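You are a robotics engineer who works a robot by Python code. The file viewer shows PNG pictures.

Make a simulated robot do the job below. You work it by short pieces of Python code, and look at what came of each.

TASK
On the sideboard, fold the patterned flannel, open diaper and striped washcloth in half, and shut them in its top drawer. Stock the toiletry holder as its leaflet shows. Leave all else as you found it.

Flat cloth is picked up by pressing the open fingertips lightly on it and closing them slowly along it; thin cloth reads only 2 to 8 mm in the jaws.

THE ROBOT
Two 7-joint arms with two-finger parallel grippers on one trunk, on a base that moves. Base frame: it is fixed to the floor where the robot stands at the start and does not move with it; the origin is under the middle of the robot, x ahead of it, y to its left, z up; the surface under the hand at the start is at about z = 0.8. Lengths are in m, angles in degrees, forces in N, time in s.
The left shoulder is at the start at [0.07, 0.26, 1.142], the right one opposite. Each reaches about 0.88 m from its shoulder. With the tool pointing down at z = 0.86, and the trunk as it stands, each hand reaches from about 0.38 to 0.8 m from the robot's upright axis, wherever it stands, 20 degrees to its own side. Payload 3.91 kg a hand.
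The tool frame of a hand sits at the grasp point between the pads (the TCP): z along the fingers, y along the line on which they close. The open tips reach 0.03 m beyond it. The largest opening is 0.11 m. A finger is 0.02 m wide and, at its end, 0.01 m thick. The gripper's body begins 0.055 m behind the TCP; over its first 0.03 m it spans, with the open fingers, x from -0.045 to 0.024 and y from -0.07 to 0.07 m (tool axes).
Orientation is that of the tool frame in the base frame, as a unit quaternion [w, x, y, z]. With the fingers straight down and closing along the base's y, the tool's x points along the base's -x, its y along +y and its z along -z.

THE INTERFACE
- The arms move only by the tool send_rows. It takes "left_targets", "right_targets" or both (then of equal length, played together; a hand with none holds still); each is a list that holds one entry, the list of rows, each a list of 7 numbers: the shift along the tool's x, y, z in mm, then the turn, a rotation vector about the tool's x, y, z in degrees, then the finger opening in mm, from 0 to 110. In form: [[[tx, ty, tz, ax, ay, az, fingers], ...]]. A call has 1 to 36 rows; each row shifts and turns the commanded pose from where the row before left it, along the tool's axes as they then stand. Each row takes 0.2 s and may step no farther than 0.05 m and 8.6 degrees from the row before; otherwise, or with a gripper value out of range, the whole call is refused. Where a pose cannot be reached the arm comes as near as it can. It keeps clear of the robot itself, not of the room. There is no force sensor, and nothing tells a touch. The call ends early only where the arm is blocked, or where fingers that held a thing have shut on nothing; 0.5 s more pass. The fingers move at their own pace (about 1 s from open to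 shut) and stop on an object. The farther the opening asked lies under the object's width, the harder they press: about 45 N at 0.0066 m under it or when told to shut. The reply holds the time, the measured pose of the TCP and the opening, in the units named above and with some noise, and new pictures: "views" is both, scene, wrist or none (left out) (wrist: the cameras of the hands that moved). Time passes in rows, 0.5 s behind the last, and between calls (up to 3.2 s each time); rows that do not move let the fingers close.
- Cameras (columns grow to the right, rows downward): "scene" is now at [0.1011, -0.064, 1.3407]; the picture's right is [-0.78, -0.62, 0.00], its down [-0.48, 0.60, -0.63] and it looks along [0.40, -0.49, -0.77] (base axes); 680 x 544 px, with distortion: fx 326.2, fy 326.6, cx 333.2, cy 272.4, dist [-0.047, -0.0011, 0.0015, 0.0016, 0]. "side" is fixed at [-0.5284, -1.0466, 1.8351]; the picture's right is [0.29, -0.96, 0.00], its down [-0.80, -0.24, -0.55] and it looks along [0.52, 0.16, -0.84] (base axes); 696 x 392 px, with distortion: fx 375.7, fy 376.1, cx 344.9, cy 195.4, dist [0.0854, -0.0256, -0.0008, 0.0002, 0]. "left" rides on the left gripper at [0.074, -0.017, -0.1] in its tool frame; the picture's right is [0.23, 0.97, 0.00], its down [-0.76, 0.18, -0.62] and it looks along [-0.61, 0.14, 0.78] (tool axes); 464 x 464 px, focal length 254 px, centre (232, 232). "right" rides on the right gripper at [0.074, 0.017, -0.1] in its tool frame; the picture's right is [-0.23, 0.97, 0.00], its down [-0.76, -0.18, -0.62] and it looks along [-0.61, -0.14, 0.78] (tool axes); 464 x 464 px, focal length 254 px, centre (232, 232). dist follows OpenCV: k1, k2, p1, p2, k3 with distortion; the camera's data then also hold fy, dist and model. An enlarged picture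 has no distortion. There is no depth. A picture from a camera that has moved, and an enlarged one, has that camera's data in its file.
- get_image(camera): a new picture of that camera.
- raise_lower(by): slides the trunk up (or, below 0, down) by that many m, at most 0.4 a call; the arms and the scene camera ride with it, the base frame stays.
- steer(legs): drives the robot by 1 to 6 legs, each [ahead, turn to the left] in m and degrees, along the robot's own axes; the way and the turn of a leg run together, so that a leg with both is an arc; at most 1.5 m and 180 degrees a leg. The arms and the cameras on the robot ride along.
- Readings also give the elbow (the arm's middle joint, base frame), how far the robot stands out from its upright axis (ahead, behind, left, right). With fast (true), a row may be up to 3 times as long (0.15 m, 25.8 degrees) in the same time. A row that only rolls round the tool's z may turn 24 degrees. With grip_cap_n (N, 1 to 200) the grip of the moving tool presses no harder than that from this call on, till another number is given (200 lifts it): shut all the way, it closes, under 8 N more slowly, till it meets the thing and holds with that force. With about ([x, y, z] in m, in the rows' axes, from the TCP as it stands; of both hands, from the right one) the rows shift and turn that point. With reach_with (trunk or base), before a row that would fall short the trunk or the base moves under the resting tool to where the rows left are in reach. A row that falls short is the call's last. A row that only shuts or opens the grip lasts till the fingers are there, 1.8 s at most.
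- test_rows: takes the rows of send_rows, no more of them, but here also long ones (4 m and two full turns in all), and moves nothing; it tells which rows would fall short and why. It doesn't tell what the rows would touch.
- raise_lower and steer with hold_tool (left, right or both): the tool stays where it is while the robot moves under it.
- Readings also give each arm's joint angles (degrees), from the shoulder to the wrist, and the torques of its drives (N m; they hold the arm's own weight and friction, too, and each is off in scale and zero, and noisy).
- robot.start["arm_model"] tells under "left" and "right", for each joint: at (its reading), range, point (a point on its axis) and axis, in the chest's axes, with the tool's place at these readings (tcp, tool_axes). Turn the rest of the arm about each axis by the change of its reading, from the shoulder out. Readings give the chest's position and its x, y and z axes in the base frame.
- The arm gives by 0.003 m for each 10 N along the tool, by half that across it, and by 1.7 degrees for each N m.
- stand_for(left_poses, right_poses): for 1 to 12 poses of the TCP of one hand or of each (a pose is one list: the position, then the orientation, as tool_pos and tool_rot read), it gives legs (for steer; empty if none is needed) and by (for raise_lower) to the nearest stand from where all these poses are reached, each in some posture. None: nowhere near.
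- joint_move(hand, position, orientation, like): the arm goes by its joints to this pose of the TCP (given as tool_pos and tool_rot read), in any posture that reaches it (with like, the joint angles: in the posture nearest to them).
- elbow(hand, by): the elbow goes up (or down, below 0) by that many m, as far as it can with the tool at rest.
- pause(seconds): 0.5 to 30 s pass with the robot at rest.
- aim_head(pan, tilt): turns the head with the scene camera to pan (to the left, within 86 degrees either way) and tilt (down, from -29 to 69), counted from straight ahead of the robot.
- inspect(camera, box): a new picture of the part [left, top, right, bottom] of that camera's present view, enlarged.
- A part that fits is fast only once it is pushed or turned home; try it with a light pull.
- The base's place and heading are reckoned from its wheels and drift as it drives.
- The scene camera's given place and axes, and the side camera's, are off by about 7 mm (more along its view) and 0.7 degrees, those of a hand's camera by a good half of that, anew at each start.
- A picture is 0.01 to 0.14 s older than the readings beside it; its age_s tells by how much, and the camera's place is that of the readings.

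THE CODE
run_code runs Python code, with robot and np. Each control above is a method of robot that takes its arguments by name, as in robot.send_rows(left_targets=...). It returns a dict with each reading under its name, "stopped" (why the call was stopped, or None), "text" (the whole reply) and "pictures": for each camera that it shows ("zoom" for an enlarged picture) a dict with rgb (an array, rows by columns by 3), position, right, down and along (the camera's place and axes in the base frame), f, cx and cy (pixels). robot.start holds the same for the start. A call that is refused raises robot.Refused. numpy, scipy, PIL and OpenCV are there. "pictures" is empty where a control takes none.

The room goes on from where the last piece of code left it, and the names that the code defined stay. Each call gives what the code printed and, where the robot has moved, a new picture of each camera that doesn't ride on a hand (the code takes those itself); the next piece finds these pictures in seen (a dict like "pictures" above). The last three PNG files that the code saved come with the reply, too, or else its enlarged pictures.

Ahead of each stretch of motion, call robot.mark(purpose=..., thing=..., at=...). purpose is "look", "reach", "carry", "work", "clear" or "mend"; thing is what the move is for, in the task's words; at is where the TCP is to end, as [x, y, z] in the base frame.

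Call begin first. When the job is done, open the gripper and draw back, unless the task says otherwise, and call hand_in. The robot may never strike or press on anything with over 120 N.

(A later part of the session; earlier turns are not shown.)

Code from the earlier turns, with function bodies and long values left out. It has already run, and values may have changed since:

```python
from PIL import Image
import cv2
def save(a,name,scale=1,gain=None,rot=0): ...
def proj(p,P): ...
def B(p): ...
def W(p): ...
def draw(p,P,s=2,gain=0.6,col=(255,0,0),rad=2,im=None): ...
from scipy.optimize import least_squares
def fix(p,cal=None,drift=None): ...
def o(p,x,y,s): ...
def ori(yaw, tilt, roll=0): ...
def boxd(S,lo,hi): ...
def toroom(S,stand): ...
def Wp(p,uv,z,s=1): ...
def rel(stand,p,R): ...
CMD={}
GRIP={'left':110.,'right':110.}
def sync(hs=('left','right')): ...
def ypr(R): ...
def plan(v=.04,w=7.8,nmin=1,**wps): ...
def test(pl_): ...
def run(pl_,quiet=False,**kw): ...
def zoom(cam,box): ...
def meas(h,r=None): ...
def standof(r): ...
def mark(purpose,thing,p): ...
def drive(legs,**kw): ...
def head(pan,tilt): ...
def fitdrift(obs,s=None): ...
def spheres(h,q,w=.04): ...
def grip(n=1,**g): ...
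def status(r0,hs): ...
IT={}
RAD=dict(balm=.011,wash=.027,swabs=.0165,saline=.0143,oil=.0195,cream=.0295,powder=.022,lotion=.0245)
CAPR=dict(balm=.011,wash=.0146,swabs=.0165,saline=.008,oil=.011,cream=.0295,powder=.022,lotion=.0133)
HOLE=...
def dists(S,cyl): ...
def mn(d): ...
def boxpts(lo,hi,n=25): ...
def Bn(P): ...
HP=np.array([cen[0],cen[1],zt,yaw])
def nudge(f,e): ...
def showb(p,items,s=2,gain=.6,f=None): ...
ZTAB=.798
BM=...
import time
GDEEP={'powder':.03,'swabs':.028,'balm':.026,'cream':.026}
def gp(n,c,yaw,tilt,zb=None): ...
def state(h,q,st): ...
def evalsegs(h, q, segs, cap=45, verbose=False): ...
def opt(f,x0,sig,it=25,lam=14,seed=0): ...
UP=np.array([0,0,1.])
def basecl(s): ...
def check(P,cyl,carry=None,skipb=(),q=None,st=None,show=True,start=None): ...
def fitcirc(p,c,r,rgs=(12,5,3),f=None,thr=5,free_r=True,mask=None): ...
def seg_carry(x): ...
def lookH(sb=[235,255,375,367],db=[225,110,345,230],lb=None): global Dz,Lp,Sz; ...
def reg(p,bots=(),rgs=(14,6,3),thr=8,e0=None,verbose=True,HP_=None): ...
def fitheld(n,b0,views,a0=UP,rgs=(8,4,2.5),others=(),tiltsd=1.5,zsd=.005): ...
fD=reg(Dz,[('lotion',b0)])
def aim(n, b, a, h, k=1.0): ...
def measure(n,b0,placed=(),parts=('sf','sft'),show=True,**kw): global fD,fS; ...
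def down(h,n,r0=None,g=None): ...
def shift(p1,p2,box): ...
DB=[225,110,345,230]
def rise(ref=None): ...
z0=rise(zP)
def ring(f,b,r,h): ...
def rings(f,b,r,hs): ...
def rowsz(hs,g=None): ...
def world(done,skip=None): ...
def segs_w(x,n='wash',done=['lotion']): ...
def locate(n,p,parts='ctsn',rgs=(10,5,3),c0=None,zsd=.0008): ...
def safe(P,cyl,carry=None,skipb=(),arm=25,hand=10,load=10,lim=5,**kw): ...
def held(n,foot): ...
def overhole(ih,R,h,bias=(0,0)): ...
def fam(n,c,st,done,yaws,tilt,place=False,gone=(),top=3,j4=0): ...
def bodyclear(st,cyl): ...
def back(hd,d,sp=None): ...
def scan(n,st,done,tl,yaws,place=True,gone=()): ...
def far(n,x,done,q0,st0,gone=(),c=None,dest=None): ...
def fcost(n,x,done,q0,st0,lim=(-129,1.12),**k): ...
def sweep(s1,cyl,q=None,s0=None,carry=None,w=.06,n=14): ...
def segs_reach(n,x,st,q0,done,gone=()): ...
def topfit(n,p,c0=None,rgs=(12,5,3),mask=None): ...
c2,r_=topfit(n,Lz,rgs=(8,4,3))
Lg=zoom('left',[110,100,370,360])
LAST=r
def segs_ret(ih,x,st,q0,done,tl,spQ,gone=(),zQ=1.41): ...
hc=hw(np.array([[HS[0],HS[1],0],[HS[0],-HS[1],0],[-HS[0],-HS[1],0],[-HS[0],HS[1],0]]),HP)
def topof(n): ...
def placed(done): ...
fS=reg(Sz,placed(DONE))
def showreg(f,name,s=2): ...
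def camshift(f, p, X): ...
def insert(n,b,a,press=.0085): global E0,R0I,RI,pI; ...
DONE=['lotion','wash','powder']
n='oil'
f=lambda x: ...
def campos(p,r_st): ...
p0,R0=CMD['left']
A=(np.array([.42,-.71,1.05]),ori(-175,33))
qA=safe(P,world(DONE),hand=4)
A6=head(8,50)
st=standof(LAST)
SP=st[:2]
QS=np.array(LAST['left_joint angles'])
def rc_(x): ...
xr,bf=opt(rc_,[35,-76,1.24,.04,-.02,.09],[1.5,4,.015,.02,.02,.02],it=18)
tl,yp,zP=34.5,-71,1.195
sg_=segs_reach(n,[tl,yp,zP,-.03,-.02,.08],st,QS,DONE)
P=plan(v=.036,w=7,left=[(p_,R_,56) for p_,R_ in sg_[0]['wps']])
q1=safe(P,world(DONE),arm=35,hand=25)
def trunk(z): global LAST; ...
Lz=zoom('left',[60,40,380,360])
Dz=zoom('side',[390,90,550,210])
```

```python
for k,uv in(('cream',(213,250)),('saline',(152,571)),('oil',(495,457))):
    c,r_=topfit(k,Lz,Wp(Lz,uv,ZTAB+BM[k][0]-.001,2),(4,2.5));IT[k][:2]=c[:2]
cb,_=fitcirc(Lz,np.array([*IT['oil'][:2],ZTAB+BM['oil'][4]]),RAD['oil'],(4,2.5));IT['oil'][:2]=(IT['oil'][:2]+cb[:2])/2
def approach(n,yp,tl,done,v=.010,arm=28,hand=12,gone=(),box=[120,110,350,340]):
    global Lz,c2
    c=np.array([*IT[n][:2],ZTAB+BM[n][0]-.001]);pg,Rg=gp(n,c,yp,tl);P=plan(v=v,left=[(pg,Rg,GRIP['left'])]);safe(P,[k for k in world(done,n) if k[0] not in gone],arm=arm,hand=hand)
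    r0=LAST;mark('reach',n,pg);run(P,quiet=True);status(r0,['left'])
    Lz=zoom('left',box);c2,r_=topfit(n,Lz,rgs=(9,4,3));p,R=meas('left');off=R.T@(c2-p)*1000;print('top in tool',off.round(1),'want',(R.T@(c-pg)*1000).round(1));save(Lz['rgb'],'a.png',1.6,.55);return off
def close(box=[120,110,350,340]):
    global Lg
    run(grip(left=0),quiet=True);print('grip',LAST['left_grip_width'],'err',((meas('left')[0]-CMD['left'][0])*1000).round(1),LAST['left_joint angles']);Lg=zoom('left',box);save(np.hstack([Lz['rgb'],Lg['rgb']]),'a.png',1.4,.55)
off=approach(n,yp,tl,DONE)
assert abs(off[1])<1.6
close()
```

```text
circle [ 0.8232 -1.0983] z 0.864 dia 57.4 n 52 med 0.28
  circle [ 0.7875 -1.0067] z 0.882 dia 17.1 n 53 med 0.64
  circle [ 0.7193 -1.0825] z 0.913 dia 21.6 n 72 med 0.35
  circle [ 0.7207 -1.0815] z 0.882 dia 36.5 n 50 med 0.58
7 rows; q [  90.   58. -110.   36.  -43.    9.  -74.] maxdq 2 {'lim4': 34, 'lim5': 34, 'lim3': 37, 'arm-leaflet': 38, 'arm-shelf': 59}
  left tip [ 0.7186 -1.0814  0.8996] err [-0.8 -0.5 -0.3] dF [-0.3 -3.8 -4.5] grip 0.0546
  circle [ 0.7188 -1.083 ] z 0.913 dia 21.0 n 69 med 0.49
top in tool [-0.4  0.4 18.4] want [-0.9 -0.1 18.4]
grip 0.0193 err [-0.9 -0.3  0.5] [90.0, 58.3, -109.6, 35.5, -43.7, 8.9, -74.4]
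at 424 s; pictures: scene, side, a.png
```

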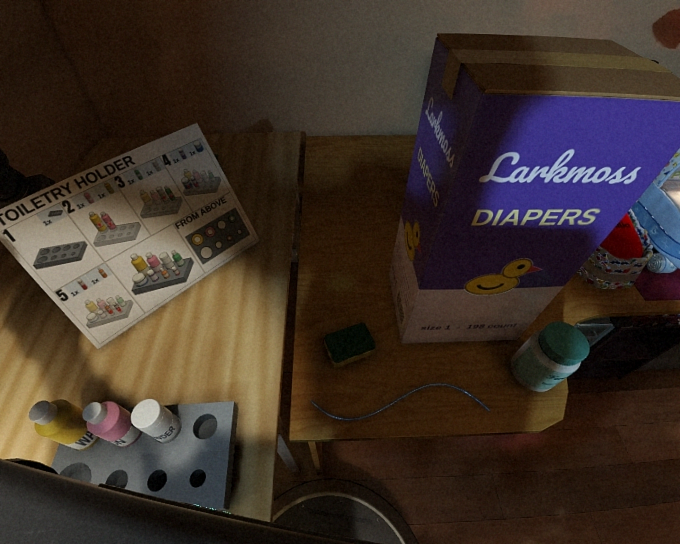

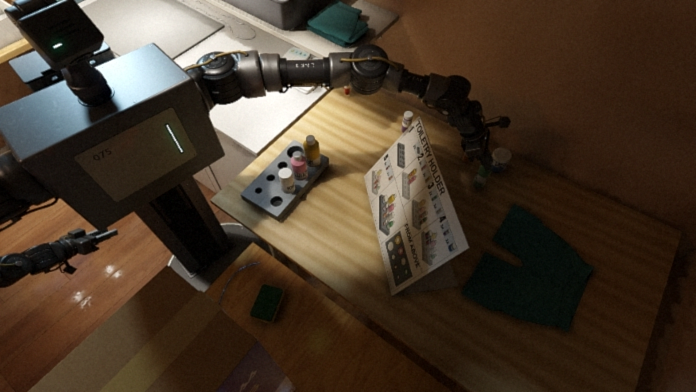

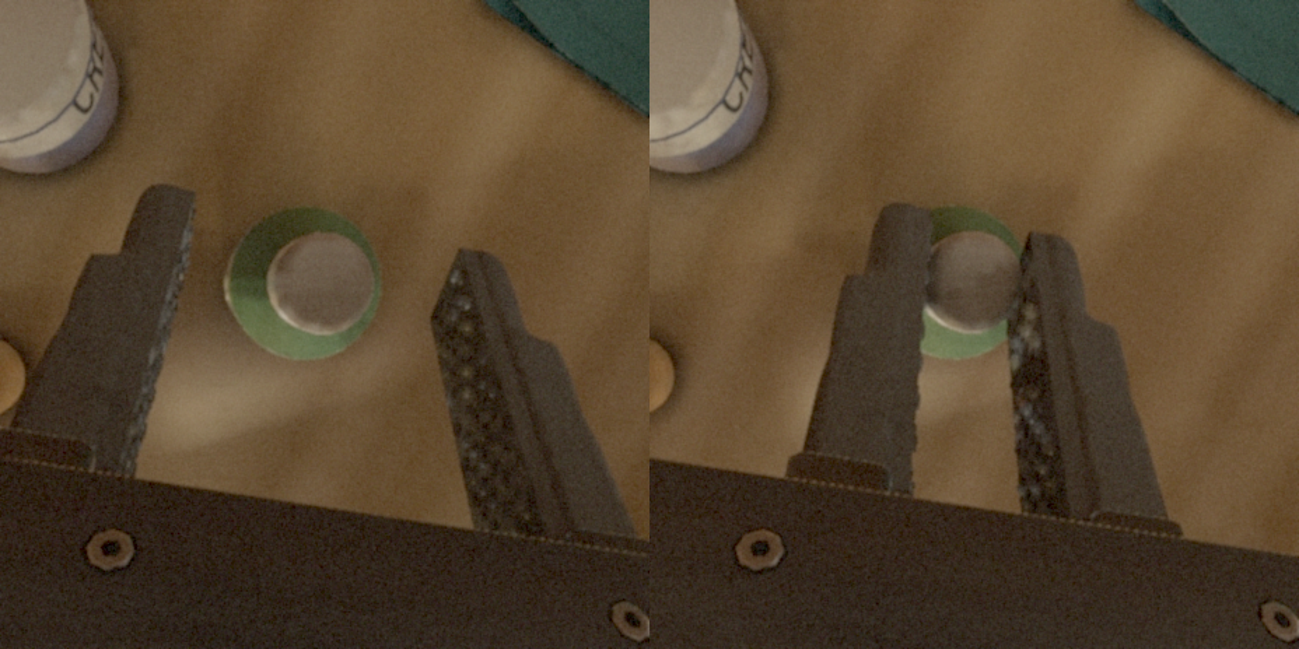

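```python
ih=held(n,[*((c2[:2]+IT[n][:2])/2),ZTAB]);cyl=world(DONE,n);st=standof(LAST)
assert sweep(st[:3]+[1.41],cyl,w=.02)>20
mark('carry','oil',[*HOLE[n],.935]);trunk(1.41)
st=standof(LAST);QS=np.array(LAST['left_joint angles'])
def segs_c(ih,x,st,q0,done,tl,gone=(),dest=None):
    n=ih[0];yq=x[0];cyl=[k for k in world(done,n) if k[0] not in gone];Rq=ori(yq,tl);pq=overhole(ih,Rq,.009) if dest is None else np.array(dest)-Rq@ih[1][0];p0,R0=state('left',q0,st);yp=ypr(R0)[0];wl=2*CAPR[n];pB=pq+UP*.03
    V2=[(p0*(1-t)+pB*t+x[1+3*i:4+3*i],ori(yp*(1-s)+yq*s,tl)) for i,(t,s) in enumerate(((.3,.3),(.65,.7)))]
    return [dict(name='carry',st=st,cyl=cyl,w=wl,n=20,wps=V2+[(pB,Rq),(pq,Rq)],carry=ih,skipb=('holder','tab')),dict(name='insert',st=st,cyl=cyl,w=wl+.008,n=1,wps=[(pq-UP*(.036 if dest is None else .005),Rq)])]
f=lambda x:evalsegs('left',QS,segs_c(ih,x,st,QS,DONE,tl),cap=70)[0]
xr,bf=opt(f,[-208,0,0,.14,0,0,.13],[4,.02,.02,.02,.02,.02,.02],it=20);print(xr.round(3).tolist(),bf);sg_=segs_c(ih,xr,st,QS,DONE,tl);evalsegs('left',QS,sg_,verbose=True)
print([(w[0].round(3),ypr(w[1])[0]) for w in sg_[0]['wps']])
P=plan(v=.032,w=6.5,left=[(p_,R_,0) for p_,R_ in sg_[0]['wps']]);check(P,cyl,ih,('holder',))
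```

```text
sweep {'arm-leaflet': 39, 'hand-leaflet': 51}
trunk [  0.062  -0.331 -99.696   1.411] None q [89.8, 58.2, -110.1, 35.4, -43.3, 9.2, -74.0] tcp [ 0.7164 -1.0736  1.1428]
[-217.117, -0.039, 0.034, 0.125, -0.054, -0.139, -0.046] 66.3050671357355
    carry [-99.7    1.41] [  76.   56. -130.  127.  -31.   -5. -154.] worst 37 lim4 elb [ 0.57 -0.71  1.33]
    insert [-99.7    1.41] [  71.   54. -130.  121.  -27.   -5. -158.] worst 43 lim7 elb [ 0.56 -0.71  1.31]
[(array([ 0.542, -0.9  ,  1.226]), np.float64(-114.8)), (array([ 0.367, -0.912,  1.007]), np.float64(-173.3)), (array([ 0.26 , -0.613,  1.004]), np.float64(142.9)), (array([ 0.26 , -0.613,  0.974]), np.float64(142.9))]
32 rows; q [  75.   57. -129.  127.  -31.   -5. -154.] maxdq 15 {'lim4': 13, 'load-powder': 20, 'lim5': 21, 'load-leaflet': 21, 'lim3': 21, 'hand-leaflet': 41, 'hand-powder': 41, 'arm-leaflet': 69}
at 428 s; pictures: scene, side
```

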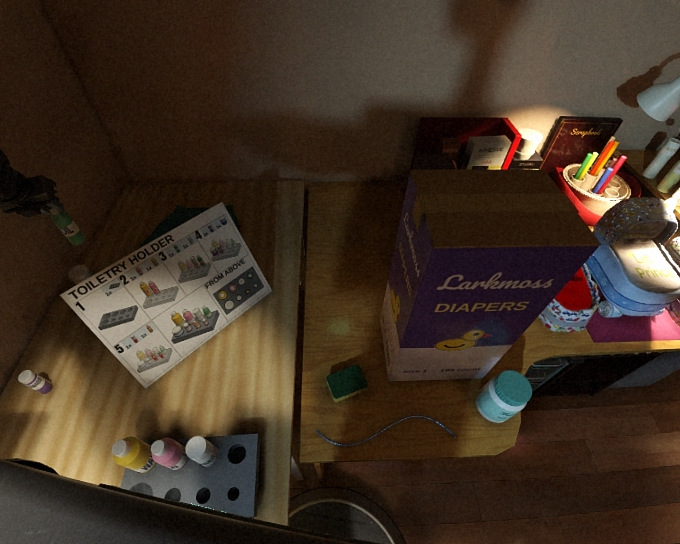

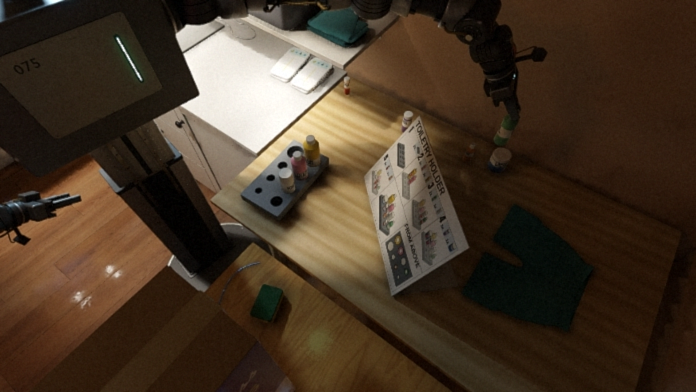

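```python
Rq=ori(-213,tl);pq=overhole(ih,Rq,.009,(.002,0))
for V in ([([.655,-1.02,1.225],-90),([.52,-.93,1.24],-125),([.385,-.85,1.12],-170),([.29,-.71,1.015],-203)],[([.655,-1.02,1.225],-90),([.52,-.95,1.24],-125),([.37,-.87,1.11],-172),([.28,-.72,1.01],-205)]):
    P=plan(v=.032,w=6.5,left=[(p_,ori(y_,tl),0) for p_,y_ in V]+[(pq+UP*.02,Rq,0),(pq,Rq,0)]);check(P,cyl,ih,('holder',))
```

```text
28 rows; q [  72.   59. -126.  128.  -31.   -7. -153.] maxdq 11 {'lim4': 14, 'load-powder': 18, 'lim5': 22, 'lim3': 25, 'load-leaflet': 37, 'hand-powder': 41}
28 rows; q [  72.   59. -126.  128.  -31.   -7. -153.] maxdq 11 {'lim4': 14, 'load-powder': 18, 'lim5': 23, 'lim3': 25, 'load-leaflet': 37, 'hand-powder': 41}
at 428 s; pictures: none, as the robot has not moved
```

```python
V=[([.66,-1.025,1.232],-90),([.52,-.94,1.25],-125),([.375,-.855,1.125],-171),([.28,-.715,1.012],-204)]
P=plan(v=.032,w=6.5,left=[(p_,ori(y_,tl),0) for p_,y_ in V]+[(pq+UP*.02,Rq,0),(pq,Rq,0)]);safe(P,cyl,ih,('holder',),load=15,hand=20)
run(P);SB=[140,405,280,517]
lookH(sb=SB,db=DB);p,R=meas('left');b0=p+R@ih[1][0];print('kin',((b0-[*HOLE[n],HP[2]])*1000).round(1))
b,a=measure(n,b0,DONE,parts=('sf','sft'))
```

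```text
28 rows; q [  72.   59. -126.  128.  -31.   -7. -153.] maxdq 10 {'lim4': 14, 'load-powder': 18, 'lim5': 21, 'lim3': 25, 'hand-powder': 41}
t 433.9 stopped None stand [  0.062  -0.331 -99.696   1.411]
  left [ 0.2619 -0.6128  0.9727] [146.9  34.4  -0.4] err [-0.4 -0.4 -1.1] 0.3 grip 0.0193 
     q [  69.    60.3 -121.3  127.6  -33.8   -6.9 -152.7] elb [ 0.55 -0.71  1.32] leaflet -0.015 
     tq [11.22, 4.39, 4.76, 6.57, 0.68, 0.71, -0.05]
kin [ 1.9 -0.1  7.9]
  reg scene rot [ 0.04  0.03 -0.16] mm [ 3.  -0.6  0.4] in 202 / 213 med 0.19
  reg side rot [-0.01  0.03  0.01] mm [ 1.6 -0.5  4.1] in 148 / 166 med 0.16
  foot-hole mm [-0.8  0.9  8.6] lean deg [0.22 0.4 ] sd [0.12 0.09 0.3 ] med 0.25
at 434 s; pictures: scene, side, c.png, a.png, b.png
```

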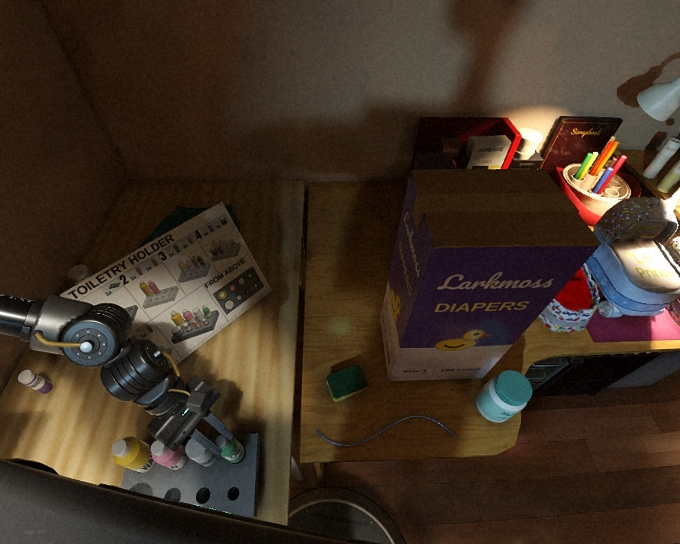

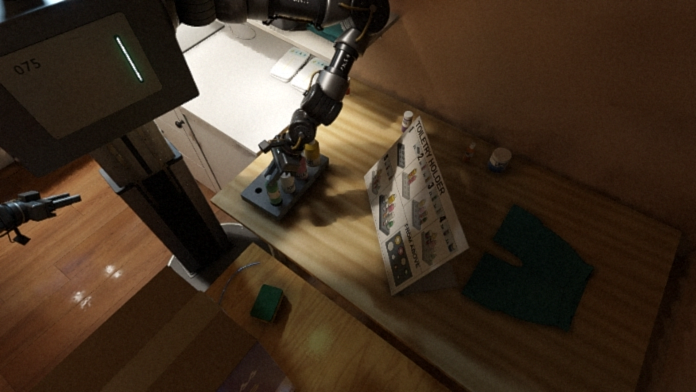

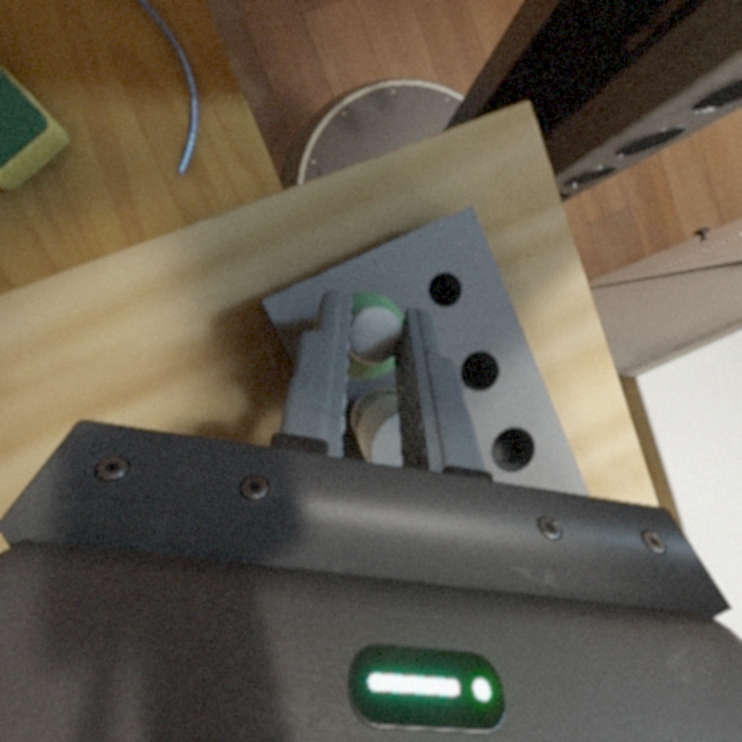

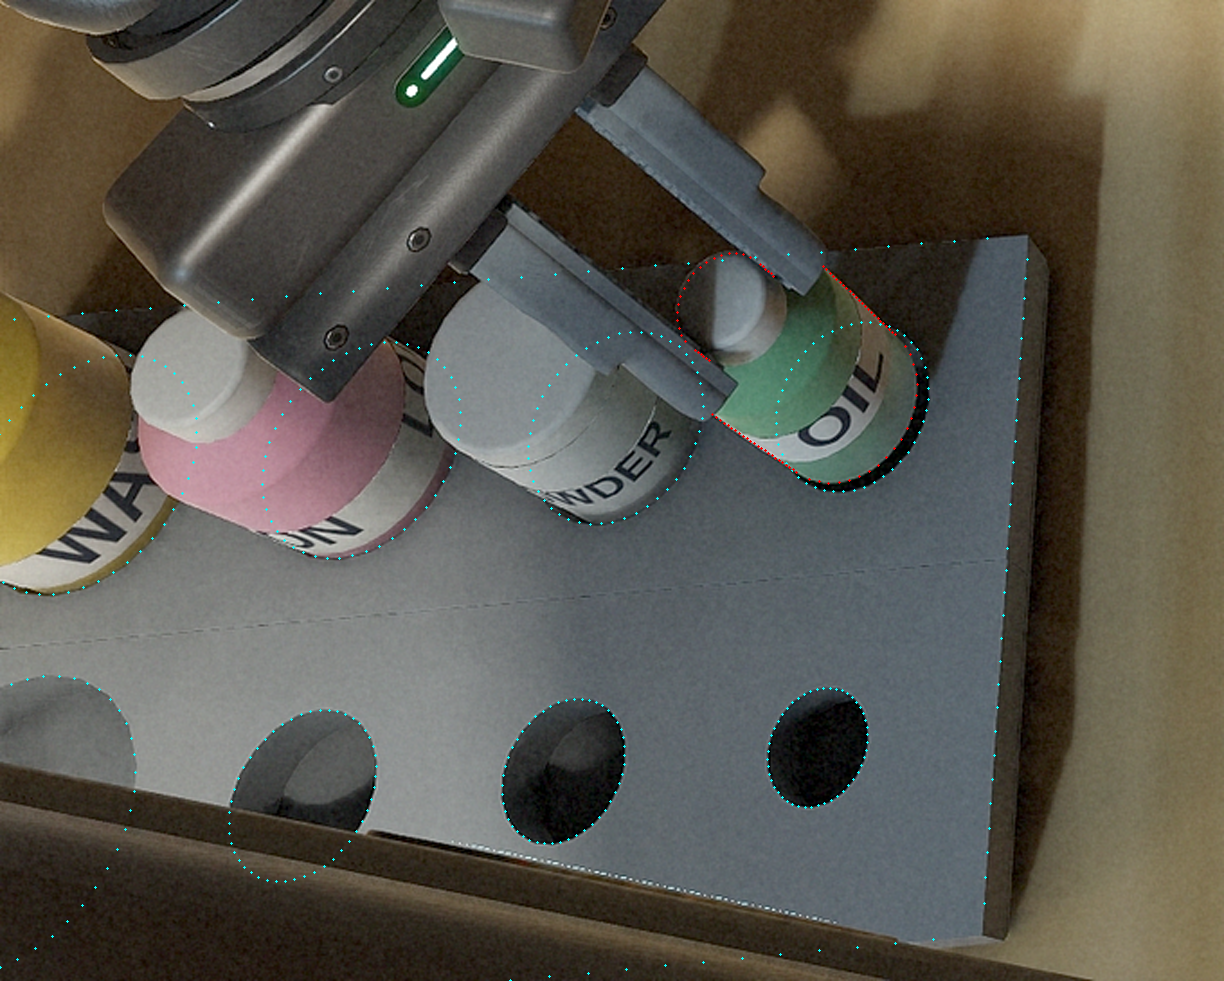

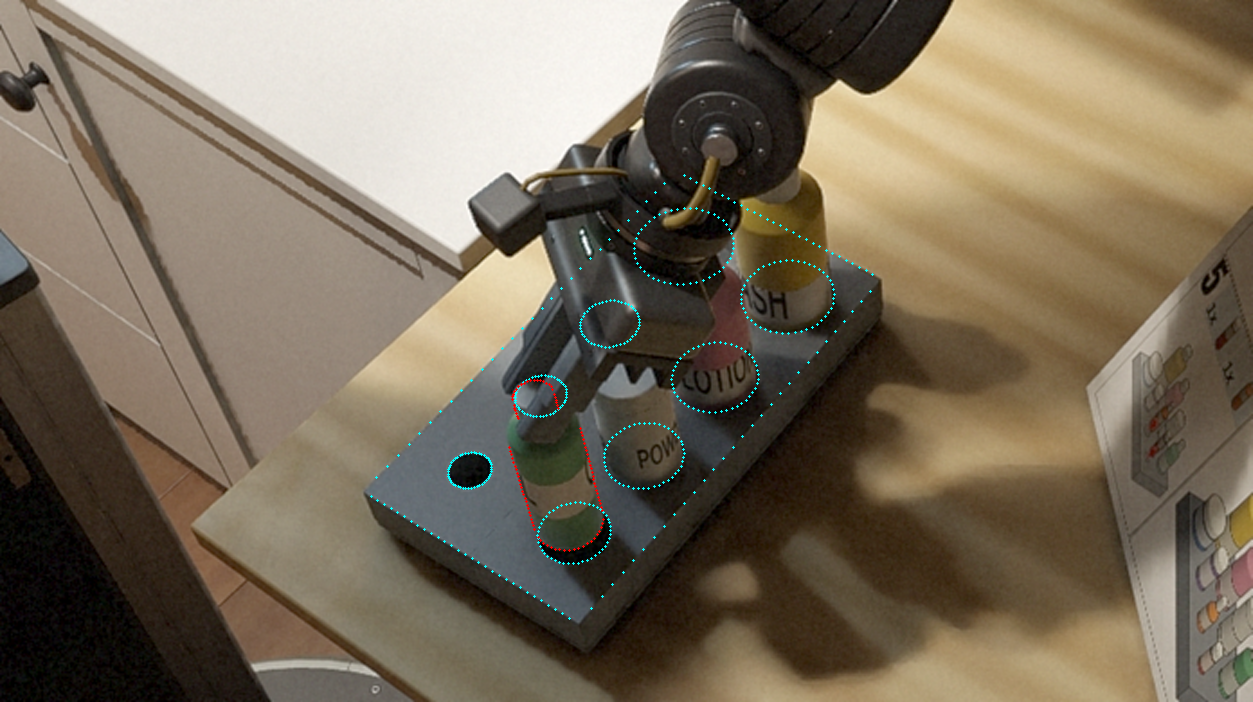

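```python
eD=reg(z0,placed(['lotion']))['e'];fD0=nudge(fix(Dz),eD)
Xh=Bn([[*HOLE[k],HP[2]] for k in('oil','balm','wash')]);print('side reg now vs clean, px',(proj(fD,Xh)-proj(fD0,Xh)).round(2))
b2,a2=fitheld(n,b,[(fS,'sf'),(fD0,'sft')],others=placed(DONE),rgs=(4,2.5))
ft=insert(n,(b+b2)/2,a2);lookH(sb=SB,db=DB)
```

```text
reg side rot [0.04 0.05 0.04] mm [ 1.9 -1.8  4.4] in 414 / 419 med 0.13
side reg now vs clean, px [[-0.04 -0.02]
 [-0.06  0.05]
 [-0.15  0.03]]
  foot-hole mm [-0.8  1.   8.7] lean deg [0.23 0.38] sd [0.12 0.09 0.3 ] med 0.26
entered err [-0.7 -0.4  0.3] dF [ 0.3 -0.1  0.7]
pressed foot [ -0.4  -0.1 -26.8] dF [ 1.6  0.5 26.1]
eased [ -0.3  -0.4 -26.7] [-1.6  1.6  1.1]
at 437 s; pictures: scene, side, a.png, b.png, c.png
```

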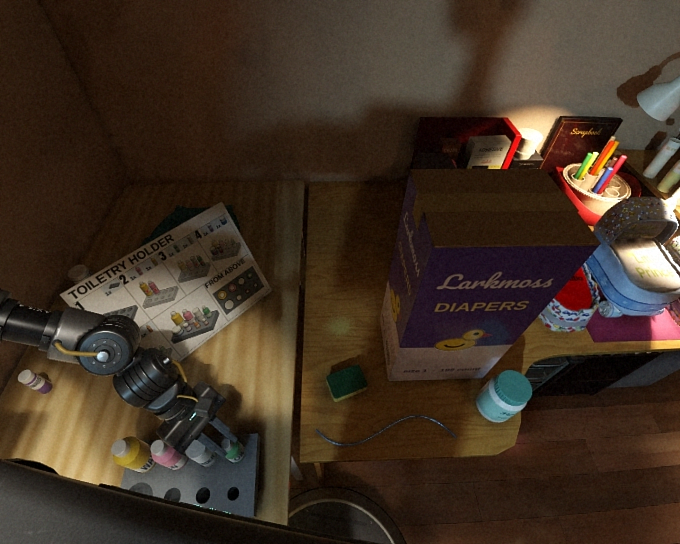

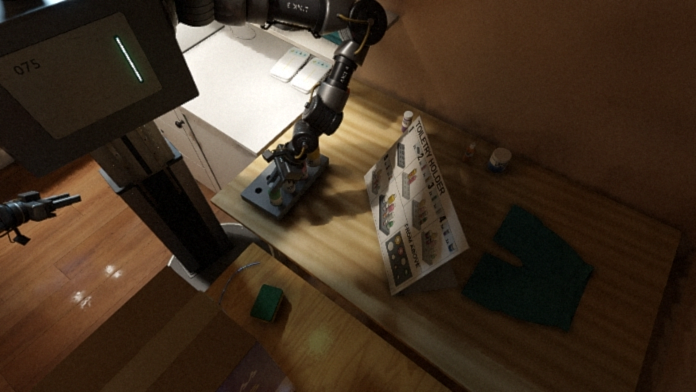

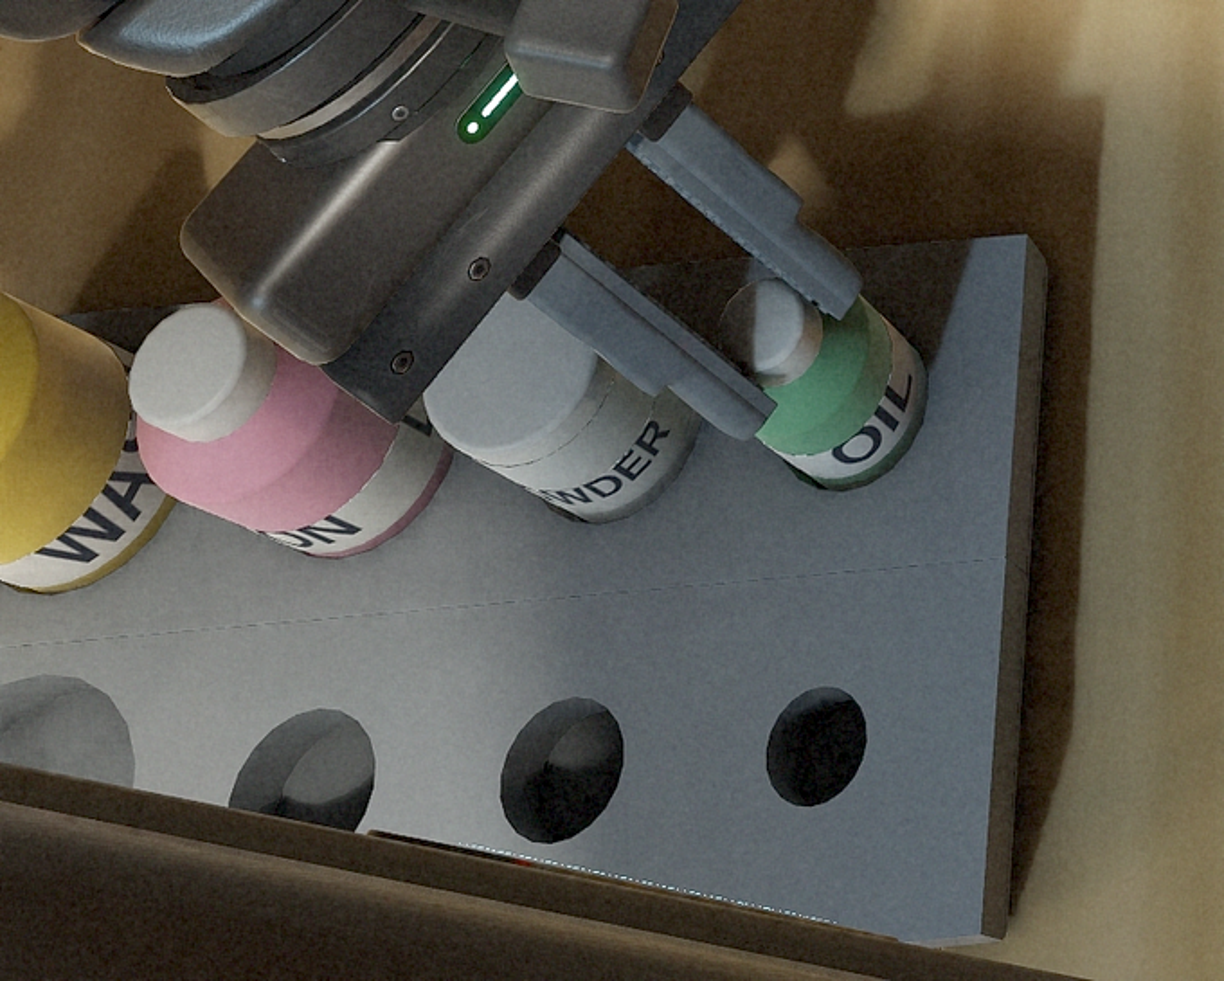

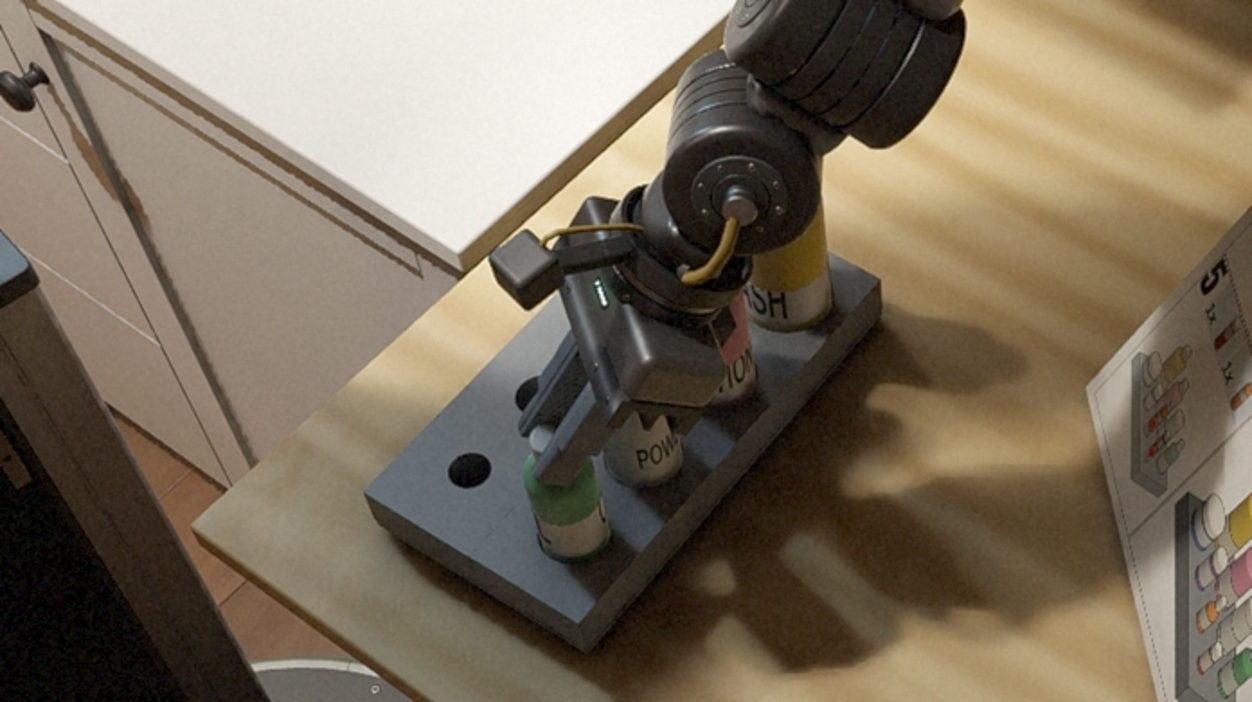

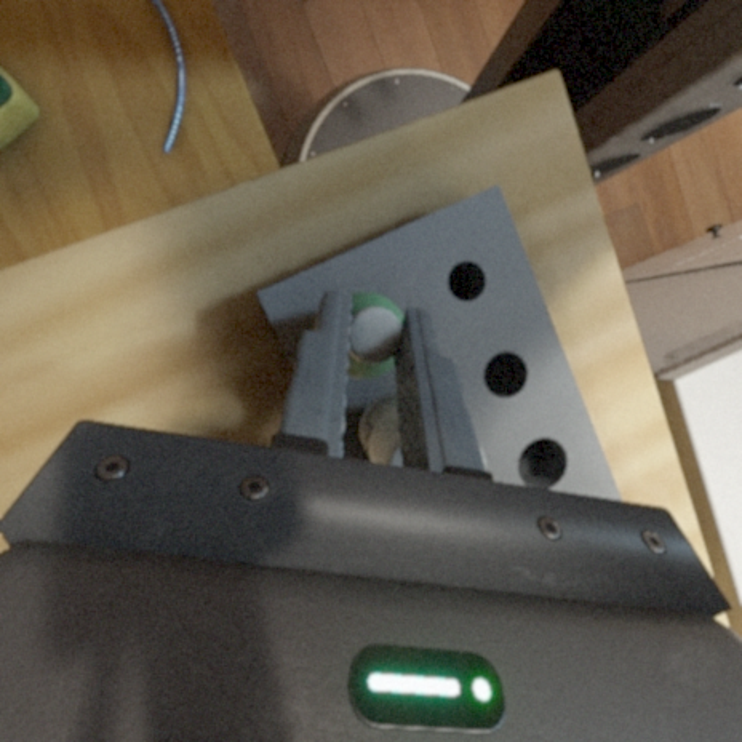

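```python
DONE=['lotion','wash','powder','oil'];st=standof(LAST);SP=st[:2]
Dc=zoom('side',[0,0,260,220]);cb_=boxpts([-.04,-.165,-.265],[.175,.165,.054],14);cb_=np.array([B(rel(st,W(p_),np.eye(3))[0]+[0,0,st[3]]) for p_ in cb_])
Image.fromarray(draw(fix(Dc),cb_,2,.55)).save('a.png')
t0=time.time()
for tl_ in(52,58,64,70,76):
    best=[]
    for hd in(-100,-108,-116,-124):
        for z in(1.09,1.12,1.15):
            r=fam('cream',IT['cream'][:2],SP+[hd,z],DONE,range(-88,-50,4),tl_,top=1,gone=('saline',),j4=20)
            if r:best.append((r[0][0],hd,z,r[0][1:],bodyclear(SP+[hd,z],world(DONE))))
    best.sort(reverse=True)
    for b_ in best[:3]:print(tl_,b_)
print(time.time()-t0)
```

```text
52 (14, -108, 1.09, (-64, 14, 'leaflet', 22, 40, 'tab', [56, 70, -29, 24, -38, -12, -119], [0.58, -0.71, 1.03]), (0.019, 'holder'))
52 (5, -108, 1.12, (-60, 5, 'leaflet', 23, 40, 'tab', [49, 68, -21, 25, -33, -17, -119], [0.58, -0.71, 1.04]), (0.028, 'holder'))
52 (5, -124, 1.09, (-64, 5, 'leaflet', 3, 40, 'tab', [167, 107, -106, 23, -41, -26, -149], [0.55, -0.73, 1.01]), (0.026, 'tab'))
58 (34, -108, 1.09, (-72, 34, 'leaflet', 24, 40, 'tab', [47, 72, -27, 26, -34, 1, -120], [0.59, -0.7, 1.02]), (0.019, 'holder'))
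58 (27, -100, 1.09, (-64, 27, 'leaflet', 25, 40, 'tab', [58, 60, -26, 27, -30, -16, -126], [0.59, -0.69, 1.01]), (-0.001, 'holder'))
58 (26, -108, 1.12, (-68, 26, 'leaflet', 27, 40, 'tab', [41, 71, -28, 29, -28, -1, -112], [0.59, -0.69, 1.04]), (0.028, 'holder'))
64 (35, -100, 1.09, (-72, 35, 'wash', 23, 40, 'tab', [57, 61, -32, 25, -28, 0, -126], [0.59, -0.68, 1.0]), (-0.001, 'holder'))
64 (31, -108, 1.09, (-72, 31, 'shelf', 35, 40, 'tab', [30, 74, -21, 37, -23, 3, -109], [0.61, -0.67, 1.01]), (0.019, 'holder'))
64 (30, -116, 1.12, (-72, 30, 'shelf', 33, 40, 'tab', [41, 85, -98, 35, 17, 9, -50], [0.59, -0.71, 1.07]), (0.032, 'holder'))
70 (36, -116, 1.12, (-72, 36, 'leaflet', 30, 35, 'tab', [39, 83, -107, 32, 28, 2, -40], [0.58, -0.71, 1.06]), (0.032, 'holder'))
70 (33, -100, 1.09, (-72, 33, 'wash', 31, 35, 'tab', [51, 65, -44, 33, -14, 4, -109], [0.61, -0.66, 0.99]), (-0.001, 'holder'))
70 (33, -108, 1.09, (-76, 33, 'shelf', 34, 35, 'tab', [26, 75, -26, 36, -12, 12, -104], [0.61, -0.66, 1.0]), (0.019, 'holder'))
76 (27, -108, 1.12, (-68, 27, 'leaflet', 15, 25, 'tab', [67, 73, -132, 35, 26, -9, -42], [0.59, -0.7, 1.05]), (0.028, 'holder'))
76 (27, -116, 1.12, (-68, 27, 'leaflet', 30, 25, 'tab', [45, 82, -117, 35, 30, -11, -37], [0.58, -0.71, 1.05]), (0.032, 'holder'))
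76 (24, -100, 1.12, (-68, 24, 'leaflet', 13, 25, 'tab', [70, 60, -134, 27, 22, -6, -41], [0.59, -0.68, 1.03]), (0.021, 'holder'))
5.599578857421875
at 437 s; pictures: a.png
```

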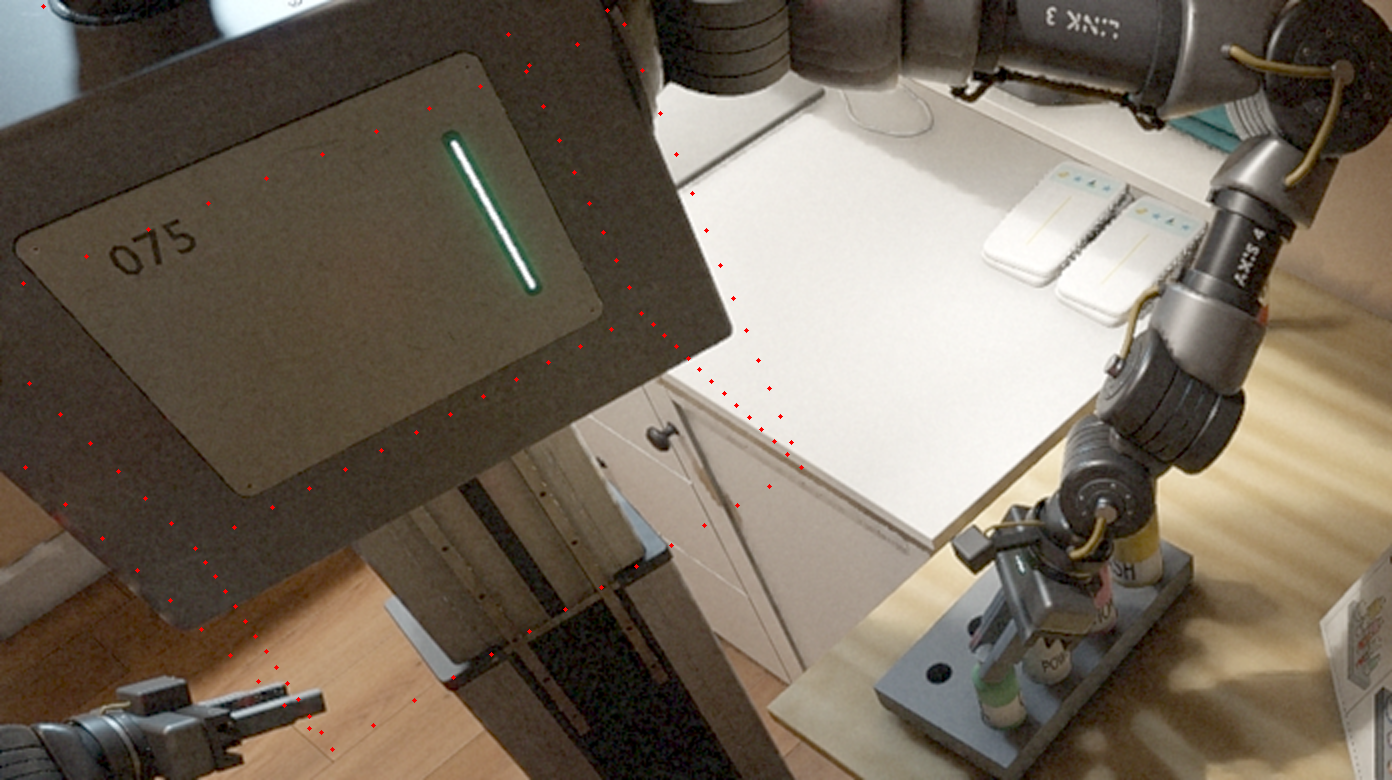

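```python
fC=nudge(fix(Dc),eD)
def cproj(p_):return proj(fC,Bn([rel(st,p_,np.eye(3))[0]+[0,0,st[3]]]))[0]*2+.5
sol=least_squares(lambda x:np.r_[cproj([x[0],x[1],x[2]])-[733,334],cproj([x[0],-x[1],x[2]])-[183,633]],[.14,.165,-.2]);print(sol.x,sol.fun)
for z in(-.2,-.1,0,.054):print(z,cproj([sol.x[0],sol.x[1],z]).round())
Da=zoom('side',[230,0,430,200]);f=nudge(fix(Da),eD);im=draw(f,np.zeros((0,3)),2,.55) if 0 else cv2.resize(np.clip(255*(np.array(Da['rgb'])/255.)**.55,0,255).astype(np.uint8),None,fx=2,fy=2)
S_=toroom(spheres('left',np.array(LAST['left_joint angles']),.02),st)
for s in S_:
    uv=proj(f,Bn([s[:3]]))[0]*2;d=(B(s[:3])-f['position'])@f['along'];cv2.circle(im,(int(uv[0]),int(uv[1])),int(2*f['f']*s[3]/d),(255,0,0),1)
Image.fromarray(im).save('a.png')
```

```text
[ 0.102   0.1815 -0.2031] [-0.4212 -0.77    0.358   0.6545]
-0.2 [731. 330.]
-0.1 [679. 204.]
0 [616.  50.]
0.054 [575. -49.]
at 437 s; pictures: a.png
```

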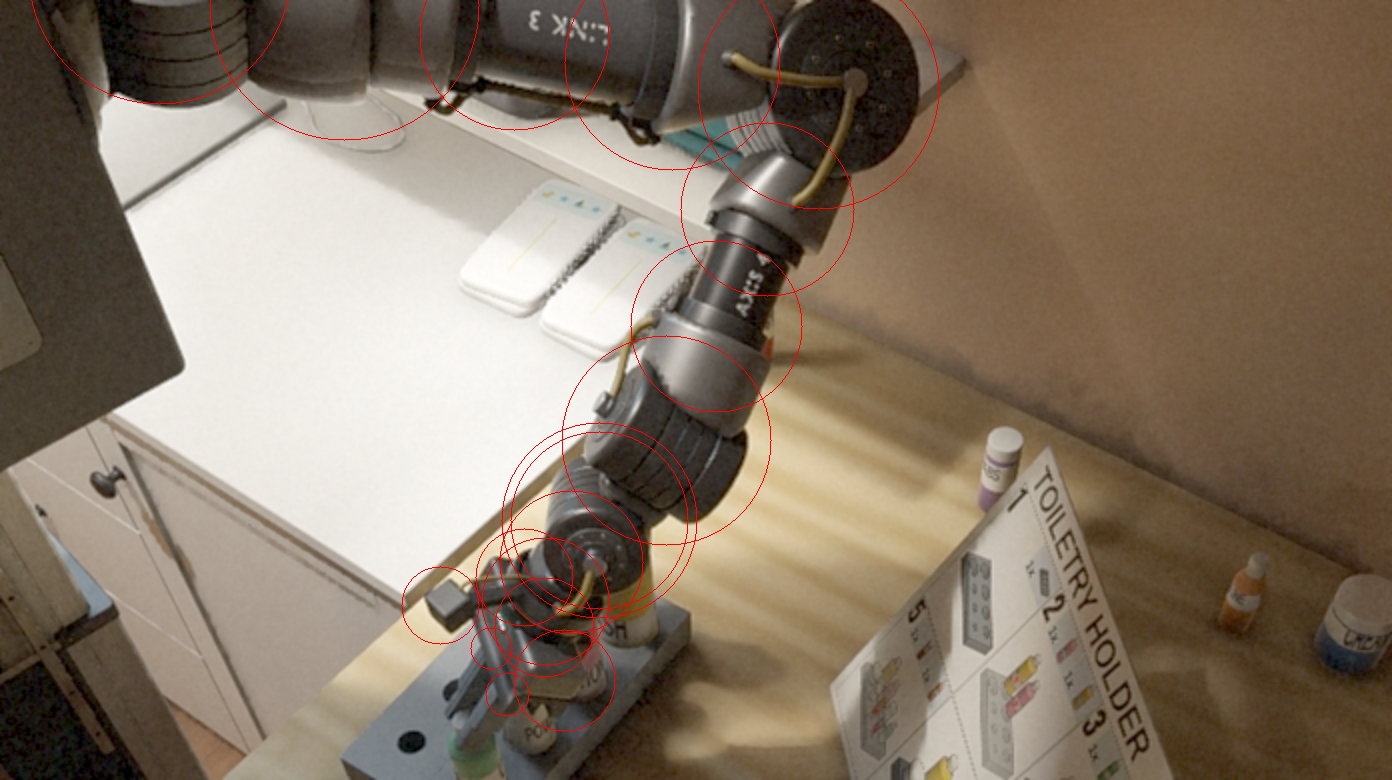

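```python
def armclear(h,q,st,cyl):
    S=spheres(h,q,.04);d={'chest':boxd(S[3:],[-.18,-.18,-.205],[.135,.18,.06]).min(),'head':boxd(S[3:],[-.05,-.1,.1],[.14,.1,.28]).min(),'column':boxd(S[2:],[-.18,-.11,-1.3],[-.06,.11,.1]).min()}
    S=toroom(S,st);d.update(dists(S[:12],cyl));return mn(d),S
def bodyclear(st,cyl):
    P=[[x,y,z,0] for x in(-.18,-.12,-.06) for y in(-.11,0,.11) for z in(.78-st[3],.8-st[3],.9-st[3],1.1-st[3])]+[[x,y,z,0] for x in np.linspace(-.18,.135,7) for y in np.linspace(-.183,.183,6) for z in(-.21,-.1,0)]
    return mn(dists(toroom(np.array(P,float),st),cyl))
GDEEP.update({'cream':.022,'swabs':.022,'balm':.022})
t0=time.time()
for n_,dn,tls in(('cream',DONE,(10,62,70)),('swabs',DONE+['cream'],(10,28)),('saline',DONE+['cream','swabs'],(10,32)),('balm',DONE+['cream','swabs','saline'],(10,50,60))):
    for tl_ in tls:
        for hd,d in((-55,0),(-70,0),(-85,0),(-100,0),(-60,.15),(-90,.15)):
            print(n_,tl_,hd,d,scan(n_,back(hd,d)+[hd,1.41],dn,tl_,range(-240,45,15)))
print(time.time()-t0)
```

```text
cream 10 -55 0 y-60:18 y-45:22 y-30:26
cream 10 -70 0 y-150:20h y-135:25 y-120:25 y-105:26 y-90:29 y-75:31 y-60:30 y-45:31 y-30:35
cream 10 -85 0 y-150:17 y-135:19 y-120:18 y-105:17 y-90:18 y-75:22 y-60:21 y-45:17 y-30:16
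cream 10 -100 0 y-135:18 y-120:20 y-105:21 y-90:23 y-75:22 y-60:20 y-45:22 y-30:23
cream 10 -60 0.15 y-150:20h y-135:30 y-120:31 y-105:32 y-90:32 y-75:31 y-60:33 y-45:38 y-30:40h
cream 10 -90 0.15 y-150:20h y-135:26 y-120:29 y-105:31 y-90:33 y-75:36 y-60:39 y-45:49 y-30:40h
cream 62 -55 0 y-120:21 y-105:33 y-90:47 y-75:46 y-60:47 y-45:20
cream 62 -70 0 y-105:20 y-90:42 y-75:44 y-60:41 y-45:20
cream 62 -85 0 y-90:18 y-75:49 y-60:49 y-45:33 y-30:16
cream 62 -100 0 y-90:21 y-75:34 y-60:43 y-45:28
cream 62 -60 0.15 y-120:27 y-105:57 y-90:60 y-75:60 y-60:60 y-45:58 y-30:32h y-15:16h
cream 62 -90 0.15 y-75:45 y-60:45
cream 70 -55 0 y-105:37 y-90:48 y-75:56 y-60:47 y-45:26
cream 70 -70 0 y-105:29 y-90:42 y-75:52 y-60:49 y-45:28 y-30:16
cream 70 -85 0 y-90:31 y-75:59 y-60:53 y-45:38
cream 70 -100 0 y-90:31 y-75:47 y-60:49
cream 70 -60 0.15 y-120:36 y-105:60 y-90:60 y-75:60 y-60:60 y-45:48h y-30:32h y-15:16h
cream 70 -90 0.15 y-75:55 y-60:50 y-45:29
swabs 10 -55 0 y-210:36h y-195:36h y-180:34 y-165:31 y-150:33 y-135:35 y-120:37 y-105:39 y-90:41 y-75:42h y-60:40h y-45:48 y-30:48 y-15:51 y0:49 y15:46 y30:36h
swabs 10 -70 0 y-225:16 y-210:36h y-195:36h y-180:37 y-165:31 y-150:25 y-135:27 y-120:28 y-105:28 y-90:27 y-75:28 y-60:40h y-45:51h y-30:43 y-15:37 y0:36 y15:37 y30:36h
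swabs 10 -85 0 y-210:36h y-195:35h y-180:29 y-165:23 y-150:23 y-135:24 y-120:19 y-105:17 y-90:18 y-75:33 y-60:39h y-45:37 y-30:33 y-15:34 y0:37 y15:40 y30:36h
swabs 10 -100 0 y-195:33 y-180:38 y-165:31 y-150:28 y-135:18 y15:34 y30:36h
swabs 10 -60 0.15 y-240:20h y-225:28h y-195:36h y-180:52h y-165:41 y-150:40 y-135:44 y-120:47 y-105:44h y-90:47h y-75:44h y-60:40h y-45:52h y-30:60 y-15:60 y0:59h y15:52h y30:36h
swabs 10 -90 0.15 y-210:36h y-195:36h y-180:52h y-165:48h y-150:60h y-135:60 y-120:56h y-105:44h y-90:48h y-75:44h y-60:40h y-45:52h y-30:60 y-15:58 y0:54 y15:52h y30:36h
swabs 28 -55 0 y-180:16 y-135:21 y-120:40 y-105:52h y-90:48h y-75:44h y-45:48h y30:19
swabs 28 -70 0 y-180:26h y-90:48h y-75:30 y-45:47h y-30:32 y-15:16 y30:20
swabs 28 -85 0 y-180:19 y-90:22 y-75:20 y-45:18 y-30:27 y30:17
swabs 28 -100 0 y-180:19 y-150:17 y-75:25 y-60:22 y-45:31 y-30:20 y-15:22 y30:28h
swabs 28 -60 0.15 y-180:28h y-150:30 y-135:42 y-120:52 y-105:52h y-90:48h y-75:44h y-60:40h y-45:48h y-30:41 y-15:38 y0:28 y15:29 y30:26h
swabs 28 -90 0.15 y-180:28h y-150:22 y-75:44h y0:16 y15:33 y30:28h
saline 10 -55 0 y-225:32 y-210:60 y-195:57 y-180:60 y-165:60 y-150:56 y-135:53 y-120:54 y-105:60 y-90:60 y-75:55 y-60:40 y-45:42 y-30:44 y-15:44 y0:42 y15:41 y30:41
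saline 10 -70 0 y-240:19 y-225:48 y-210:48 y-195:51 y-180:51 y-165:44 y-150:40 y-135:41 y-120:47 y-105:51 y-90:47 y-75:43 y-60:38 y-45:29 y-30:26 y-15:25 y0:26 y15:30 y30:34
saline 10 -85 0 y-240:32 y-225:49 y-210:42 y-195:44 y-180:42 y-165:35 y-150:30 y-135:34 y-120:34 y-105:33 y-90:29 y0:23 y15:31 y30:36
saline 10 -100 0 y-240:21 y-225:32 y-210:31 y-195:30 y-180:29 y15:19 y30:31
saline 10 -60 0.15 y-240:35 y-210:29 y-195:56 y-180:60 y-165:60 y-150:59 y-135:54 y-120:53 y-105:54 y-90:59 y-75:60 y-60:60 y-45:60 y-30:60 y-15:57 y0:55 y15:60 y30:60
saline 10 -90 0.15 y-225:45 y-210:60 y-195:60 y-180:60 y-165:60 y-150:60 y-135:60 y-120:60 y-105:60 y-90:60 y-75:60 y-60:60 y-45:53 y-30:45 y-15:48 y0:52 y15:56 y30:55
saline 32 -55 0 y-195:32h y-135:33 y-120:60 y-105:60 y-90:46 y-60:49 y-45:37 y-30:17
saline 32 -70 0 y-195:29 y-165:19 y-135:30 y-120:33 y-105:37 y-90:30 y-60:35 y-45:19 y30:20
saline 32 -85 0 y-195:27 y-90:25 y-75:19 y-60:21 y30:17
saline 32 -100 0 y-195:21 y-165:18 y15:16 y30:26h
saline 32 -60 0.15 y-195:32h y-165:24h y-150:38 y-135:52 y-120:60 y-105:60 y-90:60 y-75:60 y-60:60 y-45:36 y-30:27 y-15:20 y0:20 y15:17 y30:16
saline 32 -90 0.15 y-195:32h y-165:24h y-150:29 y-135:16 y-120:19 y-105:21 y-90:29 y-75:36 y-60:41 y-45:32 y15:19 y30:28h
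balm 10 -55 0 y-240:19 y-225:48 y-210:60 y-195:60 y-180:60 y-165:60 y-150:60 y-135:60 y-120:60 y-105:60 y-90:57 y-75:41 y-60:36 y-45:31 y-30:28 y-15:26 y0:26 y15:26 y30:30
balm 10 -70 0 y-240:39 y-225:60h y-210:60 y-195:60 y-180:54 y-165:55 y-150:56 y-135:55 y-120:55 y-105:53 y-90:47 y-75:31 y-60:25 y-45:27 y-30:30 y-15:33 y0:37 y15:42 y30:46
balm 10 -85 0 y-240:48h y-225:60h y-210:60 y-195:58 y-180:52 y-165:49 y-150:48 y-135:50 y-120:50 y-105:29 y-90:22 y-75:18 y-60:17 y-45:18 y-30:22 y-15:26 y0:31 y15:37 y30:37
balm 10 -100 0 y-240:47h y-225:45 y-210:43 y-195:41 y-180:39 y-165:38 y-150:37 y-135:36 y-105:32 y-90:37 y-75:38 y-60:40 y-45:42 y15:27 y30:38
balm 10 -60 0.15 y-240:29 y-225:17 y-210:45 y-195:60 y-180:60 y-165:60 y-150:60 y-135:60 y-120:60 y-105:60 y-90:60 y-75:60 y-60:60 y-45:60 y-30:58 y-15:55 y0:53 y15:53 y30:54
balm 10 -90 0.15 y-240:27 y-225:55 y-210:60 y-195:60 y-180:60 y-165:60 y-150:60 y-135:60 y-120:60 y-105:60 y-90:60 y-75:60 y-60:51 y-45:54 y-30:57 y-15:53 y0:51 y15:50 y30:56
balm 50 -55 0 y-150:22 y-135:20h y-120:31 y-105:26 y-90:22 y-75:28 y-60:18
balm 50 -70 0 y-135:16
balm 50 -85 0 
balm 50 -100 0 y30:21
balm 50 -60 0.15 y-165:24h y-150:36h y-135:20h y-120:56h y-105:60 y-90:60 y-75:60 y-60:60 y-45:47 y-30:25
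balm 50 -90 0.15 y-165:20 y-150:21 y-135:17 y-120:26 y-105:20 y-75:31
balm 60 -55 0 y-135:16h y-120:24 y-105:26 y-90:27
balm 60 -70 0 
balm 60 -85 0 
balm 60 -100 0 y-105:16
balm 60 -60 0.15 y-150:24h y-135:16h y-120:56h y-105:60 y-90:60 y-75:50 y-60:18 y-45:29
balm 60 -90 0.15 y-120:16 y-105:24 y-90:24
17.078670501708984
at 437 s; pictures: none, as the robot has not moved
```

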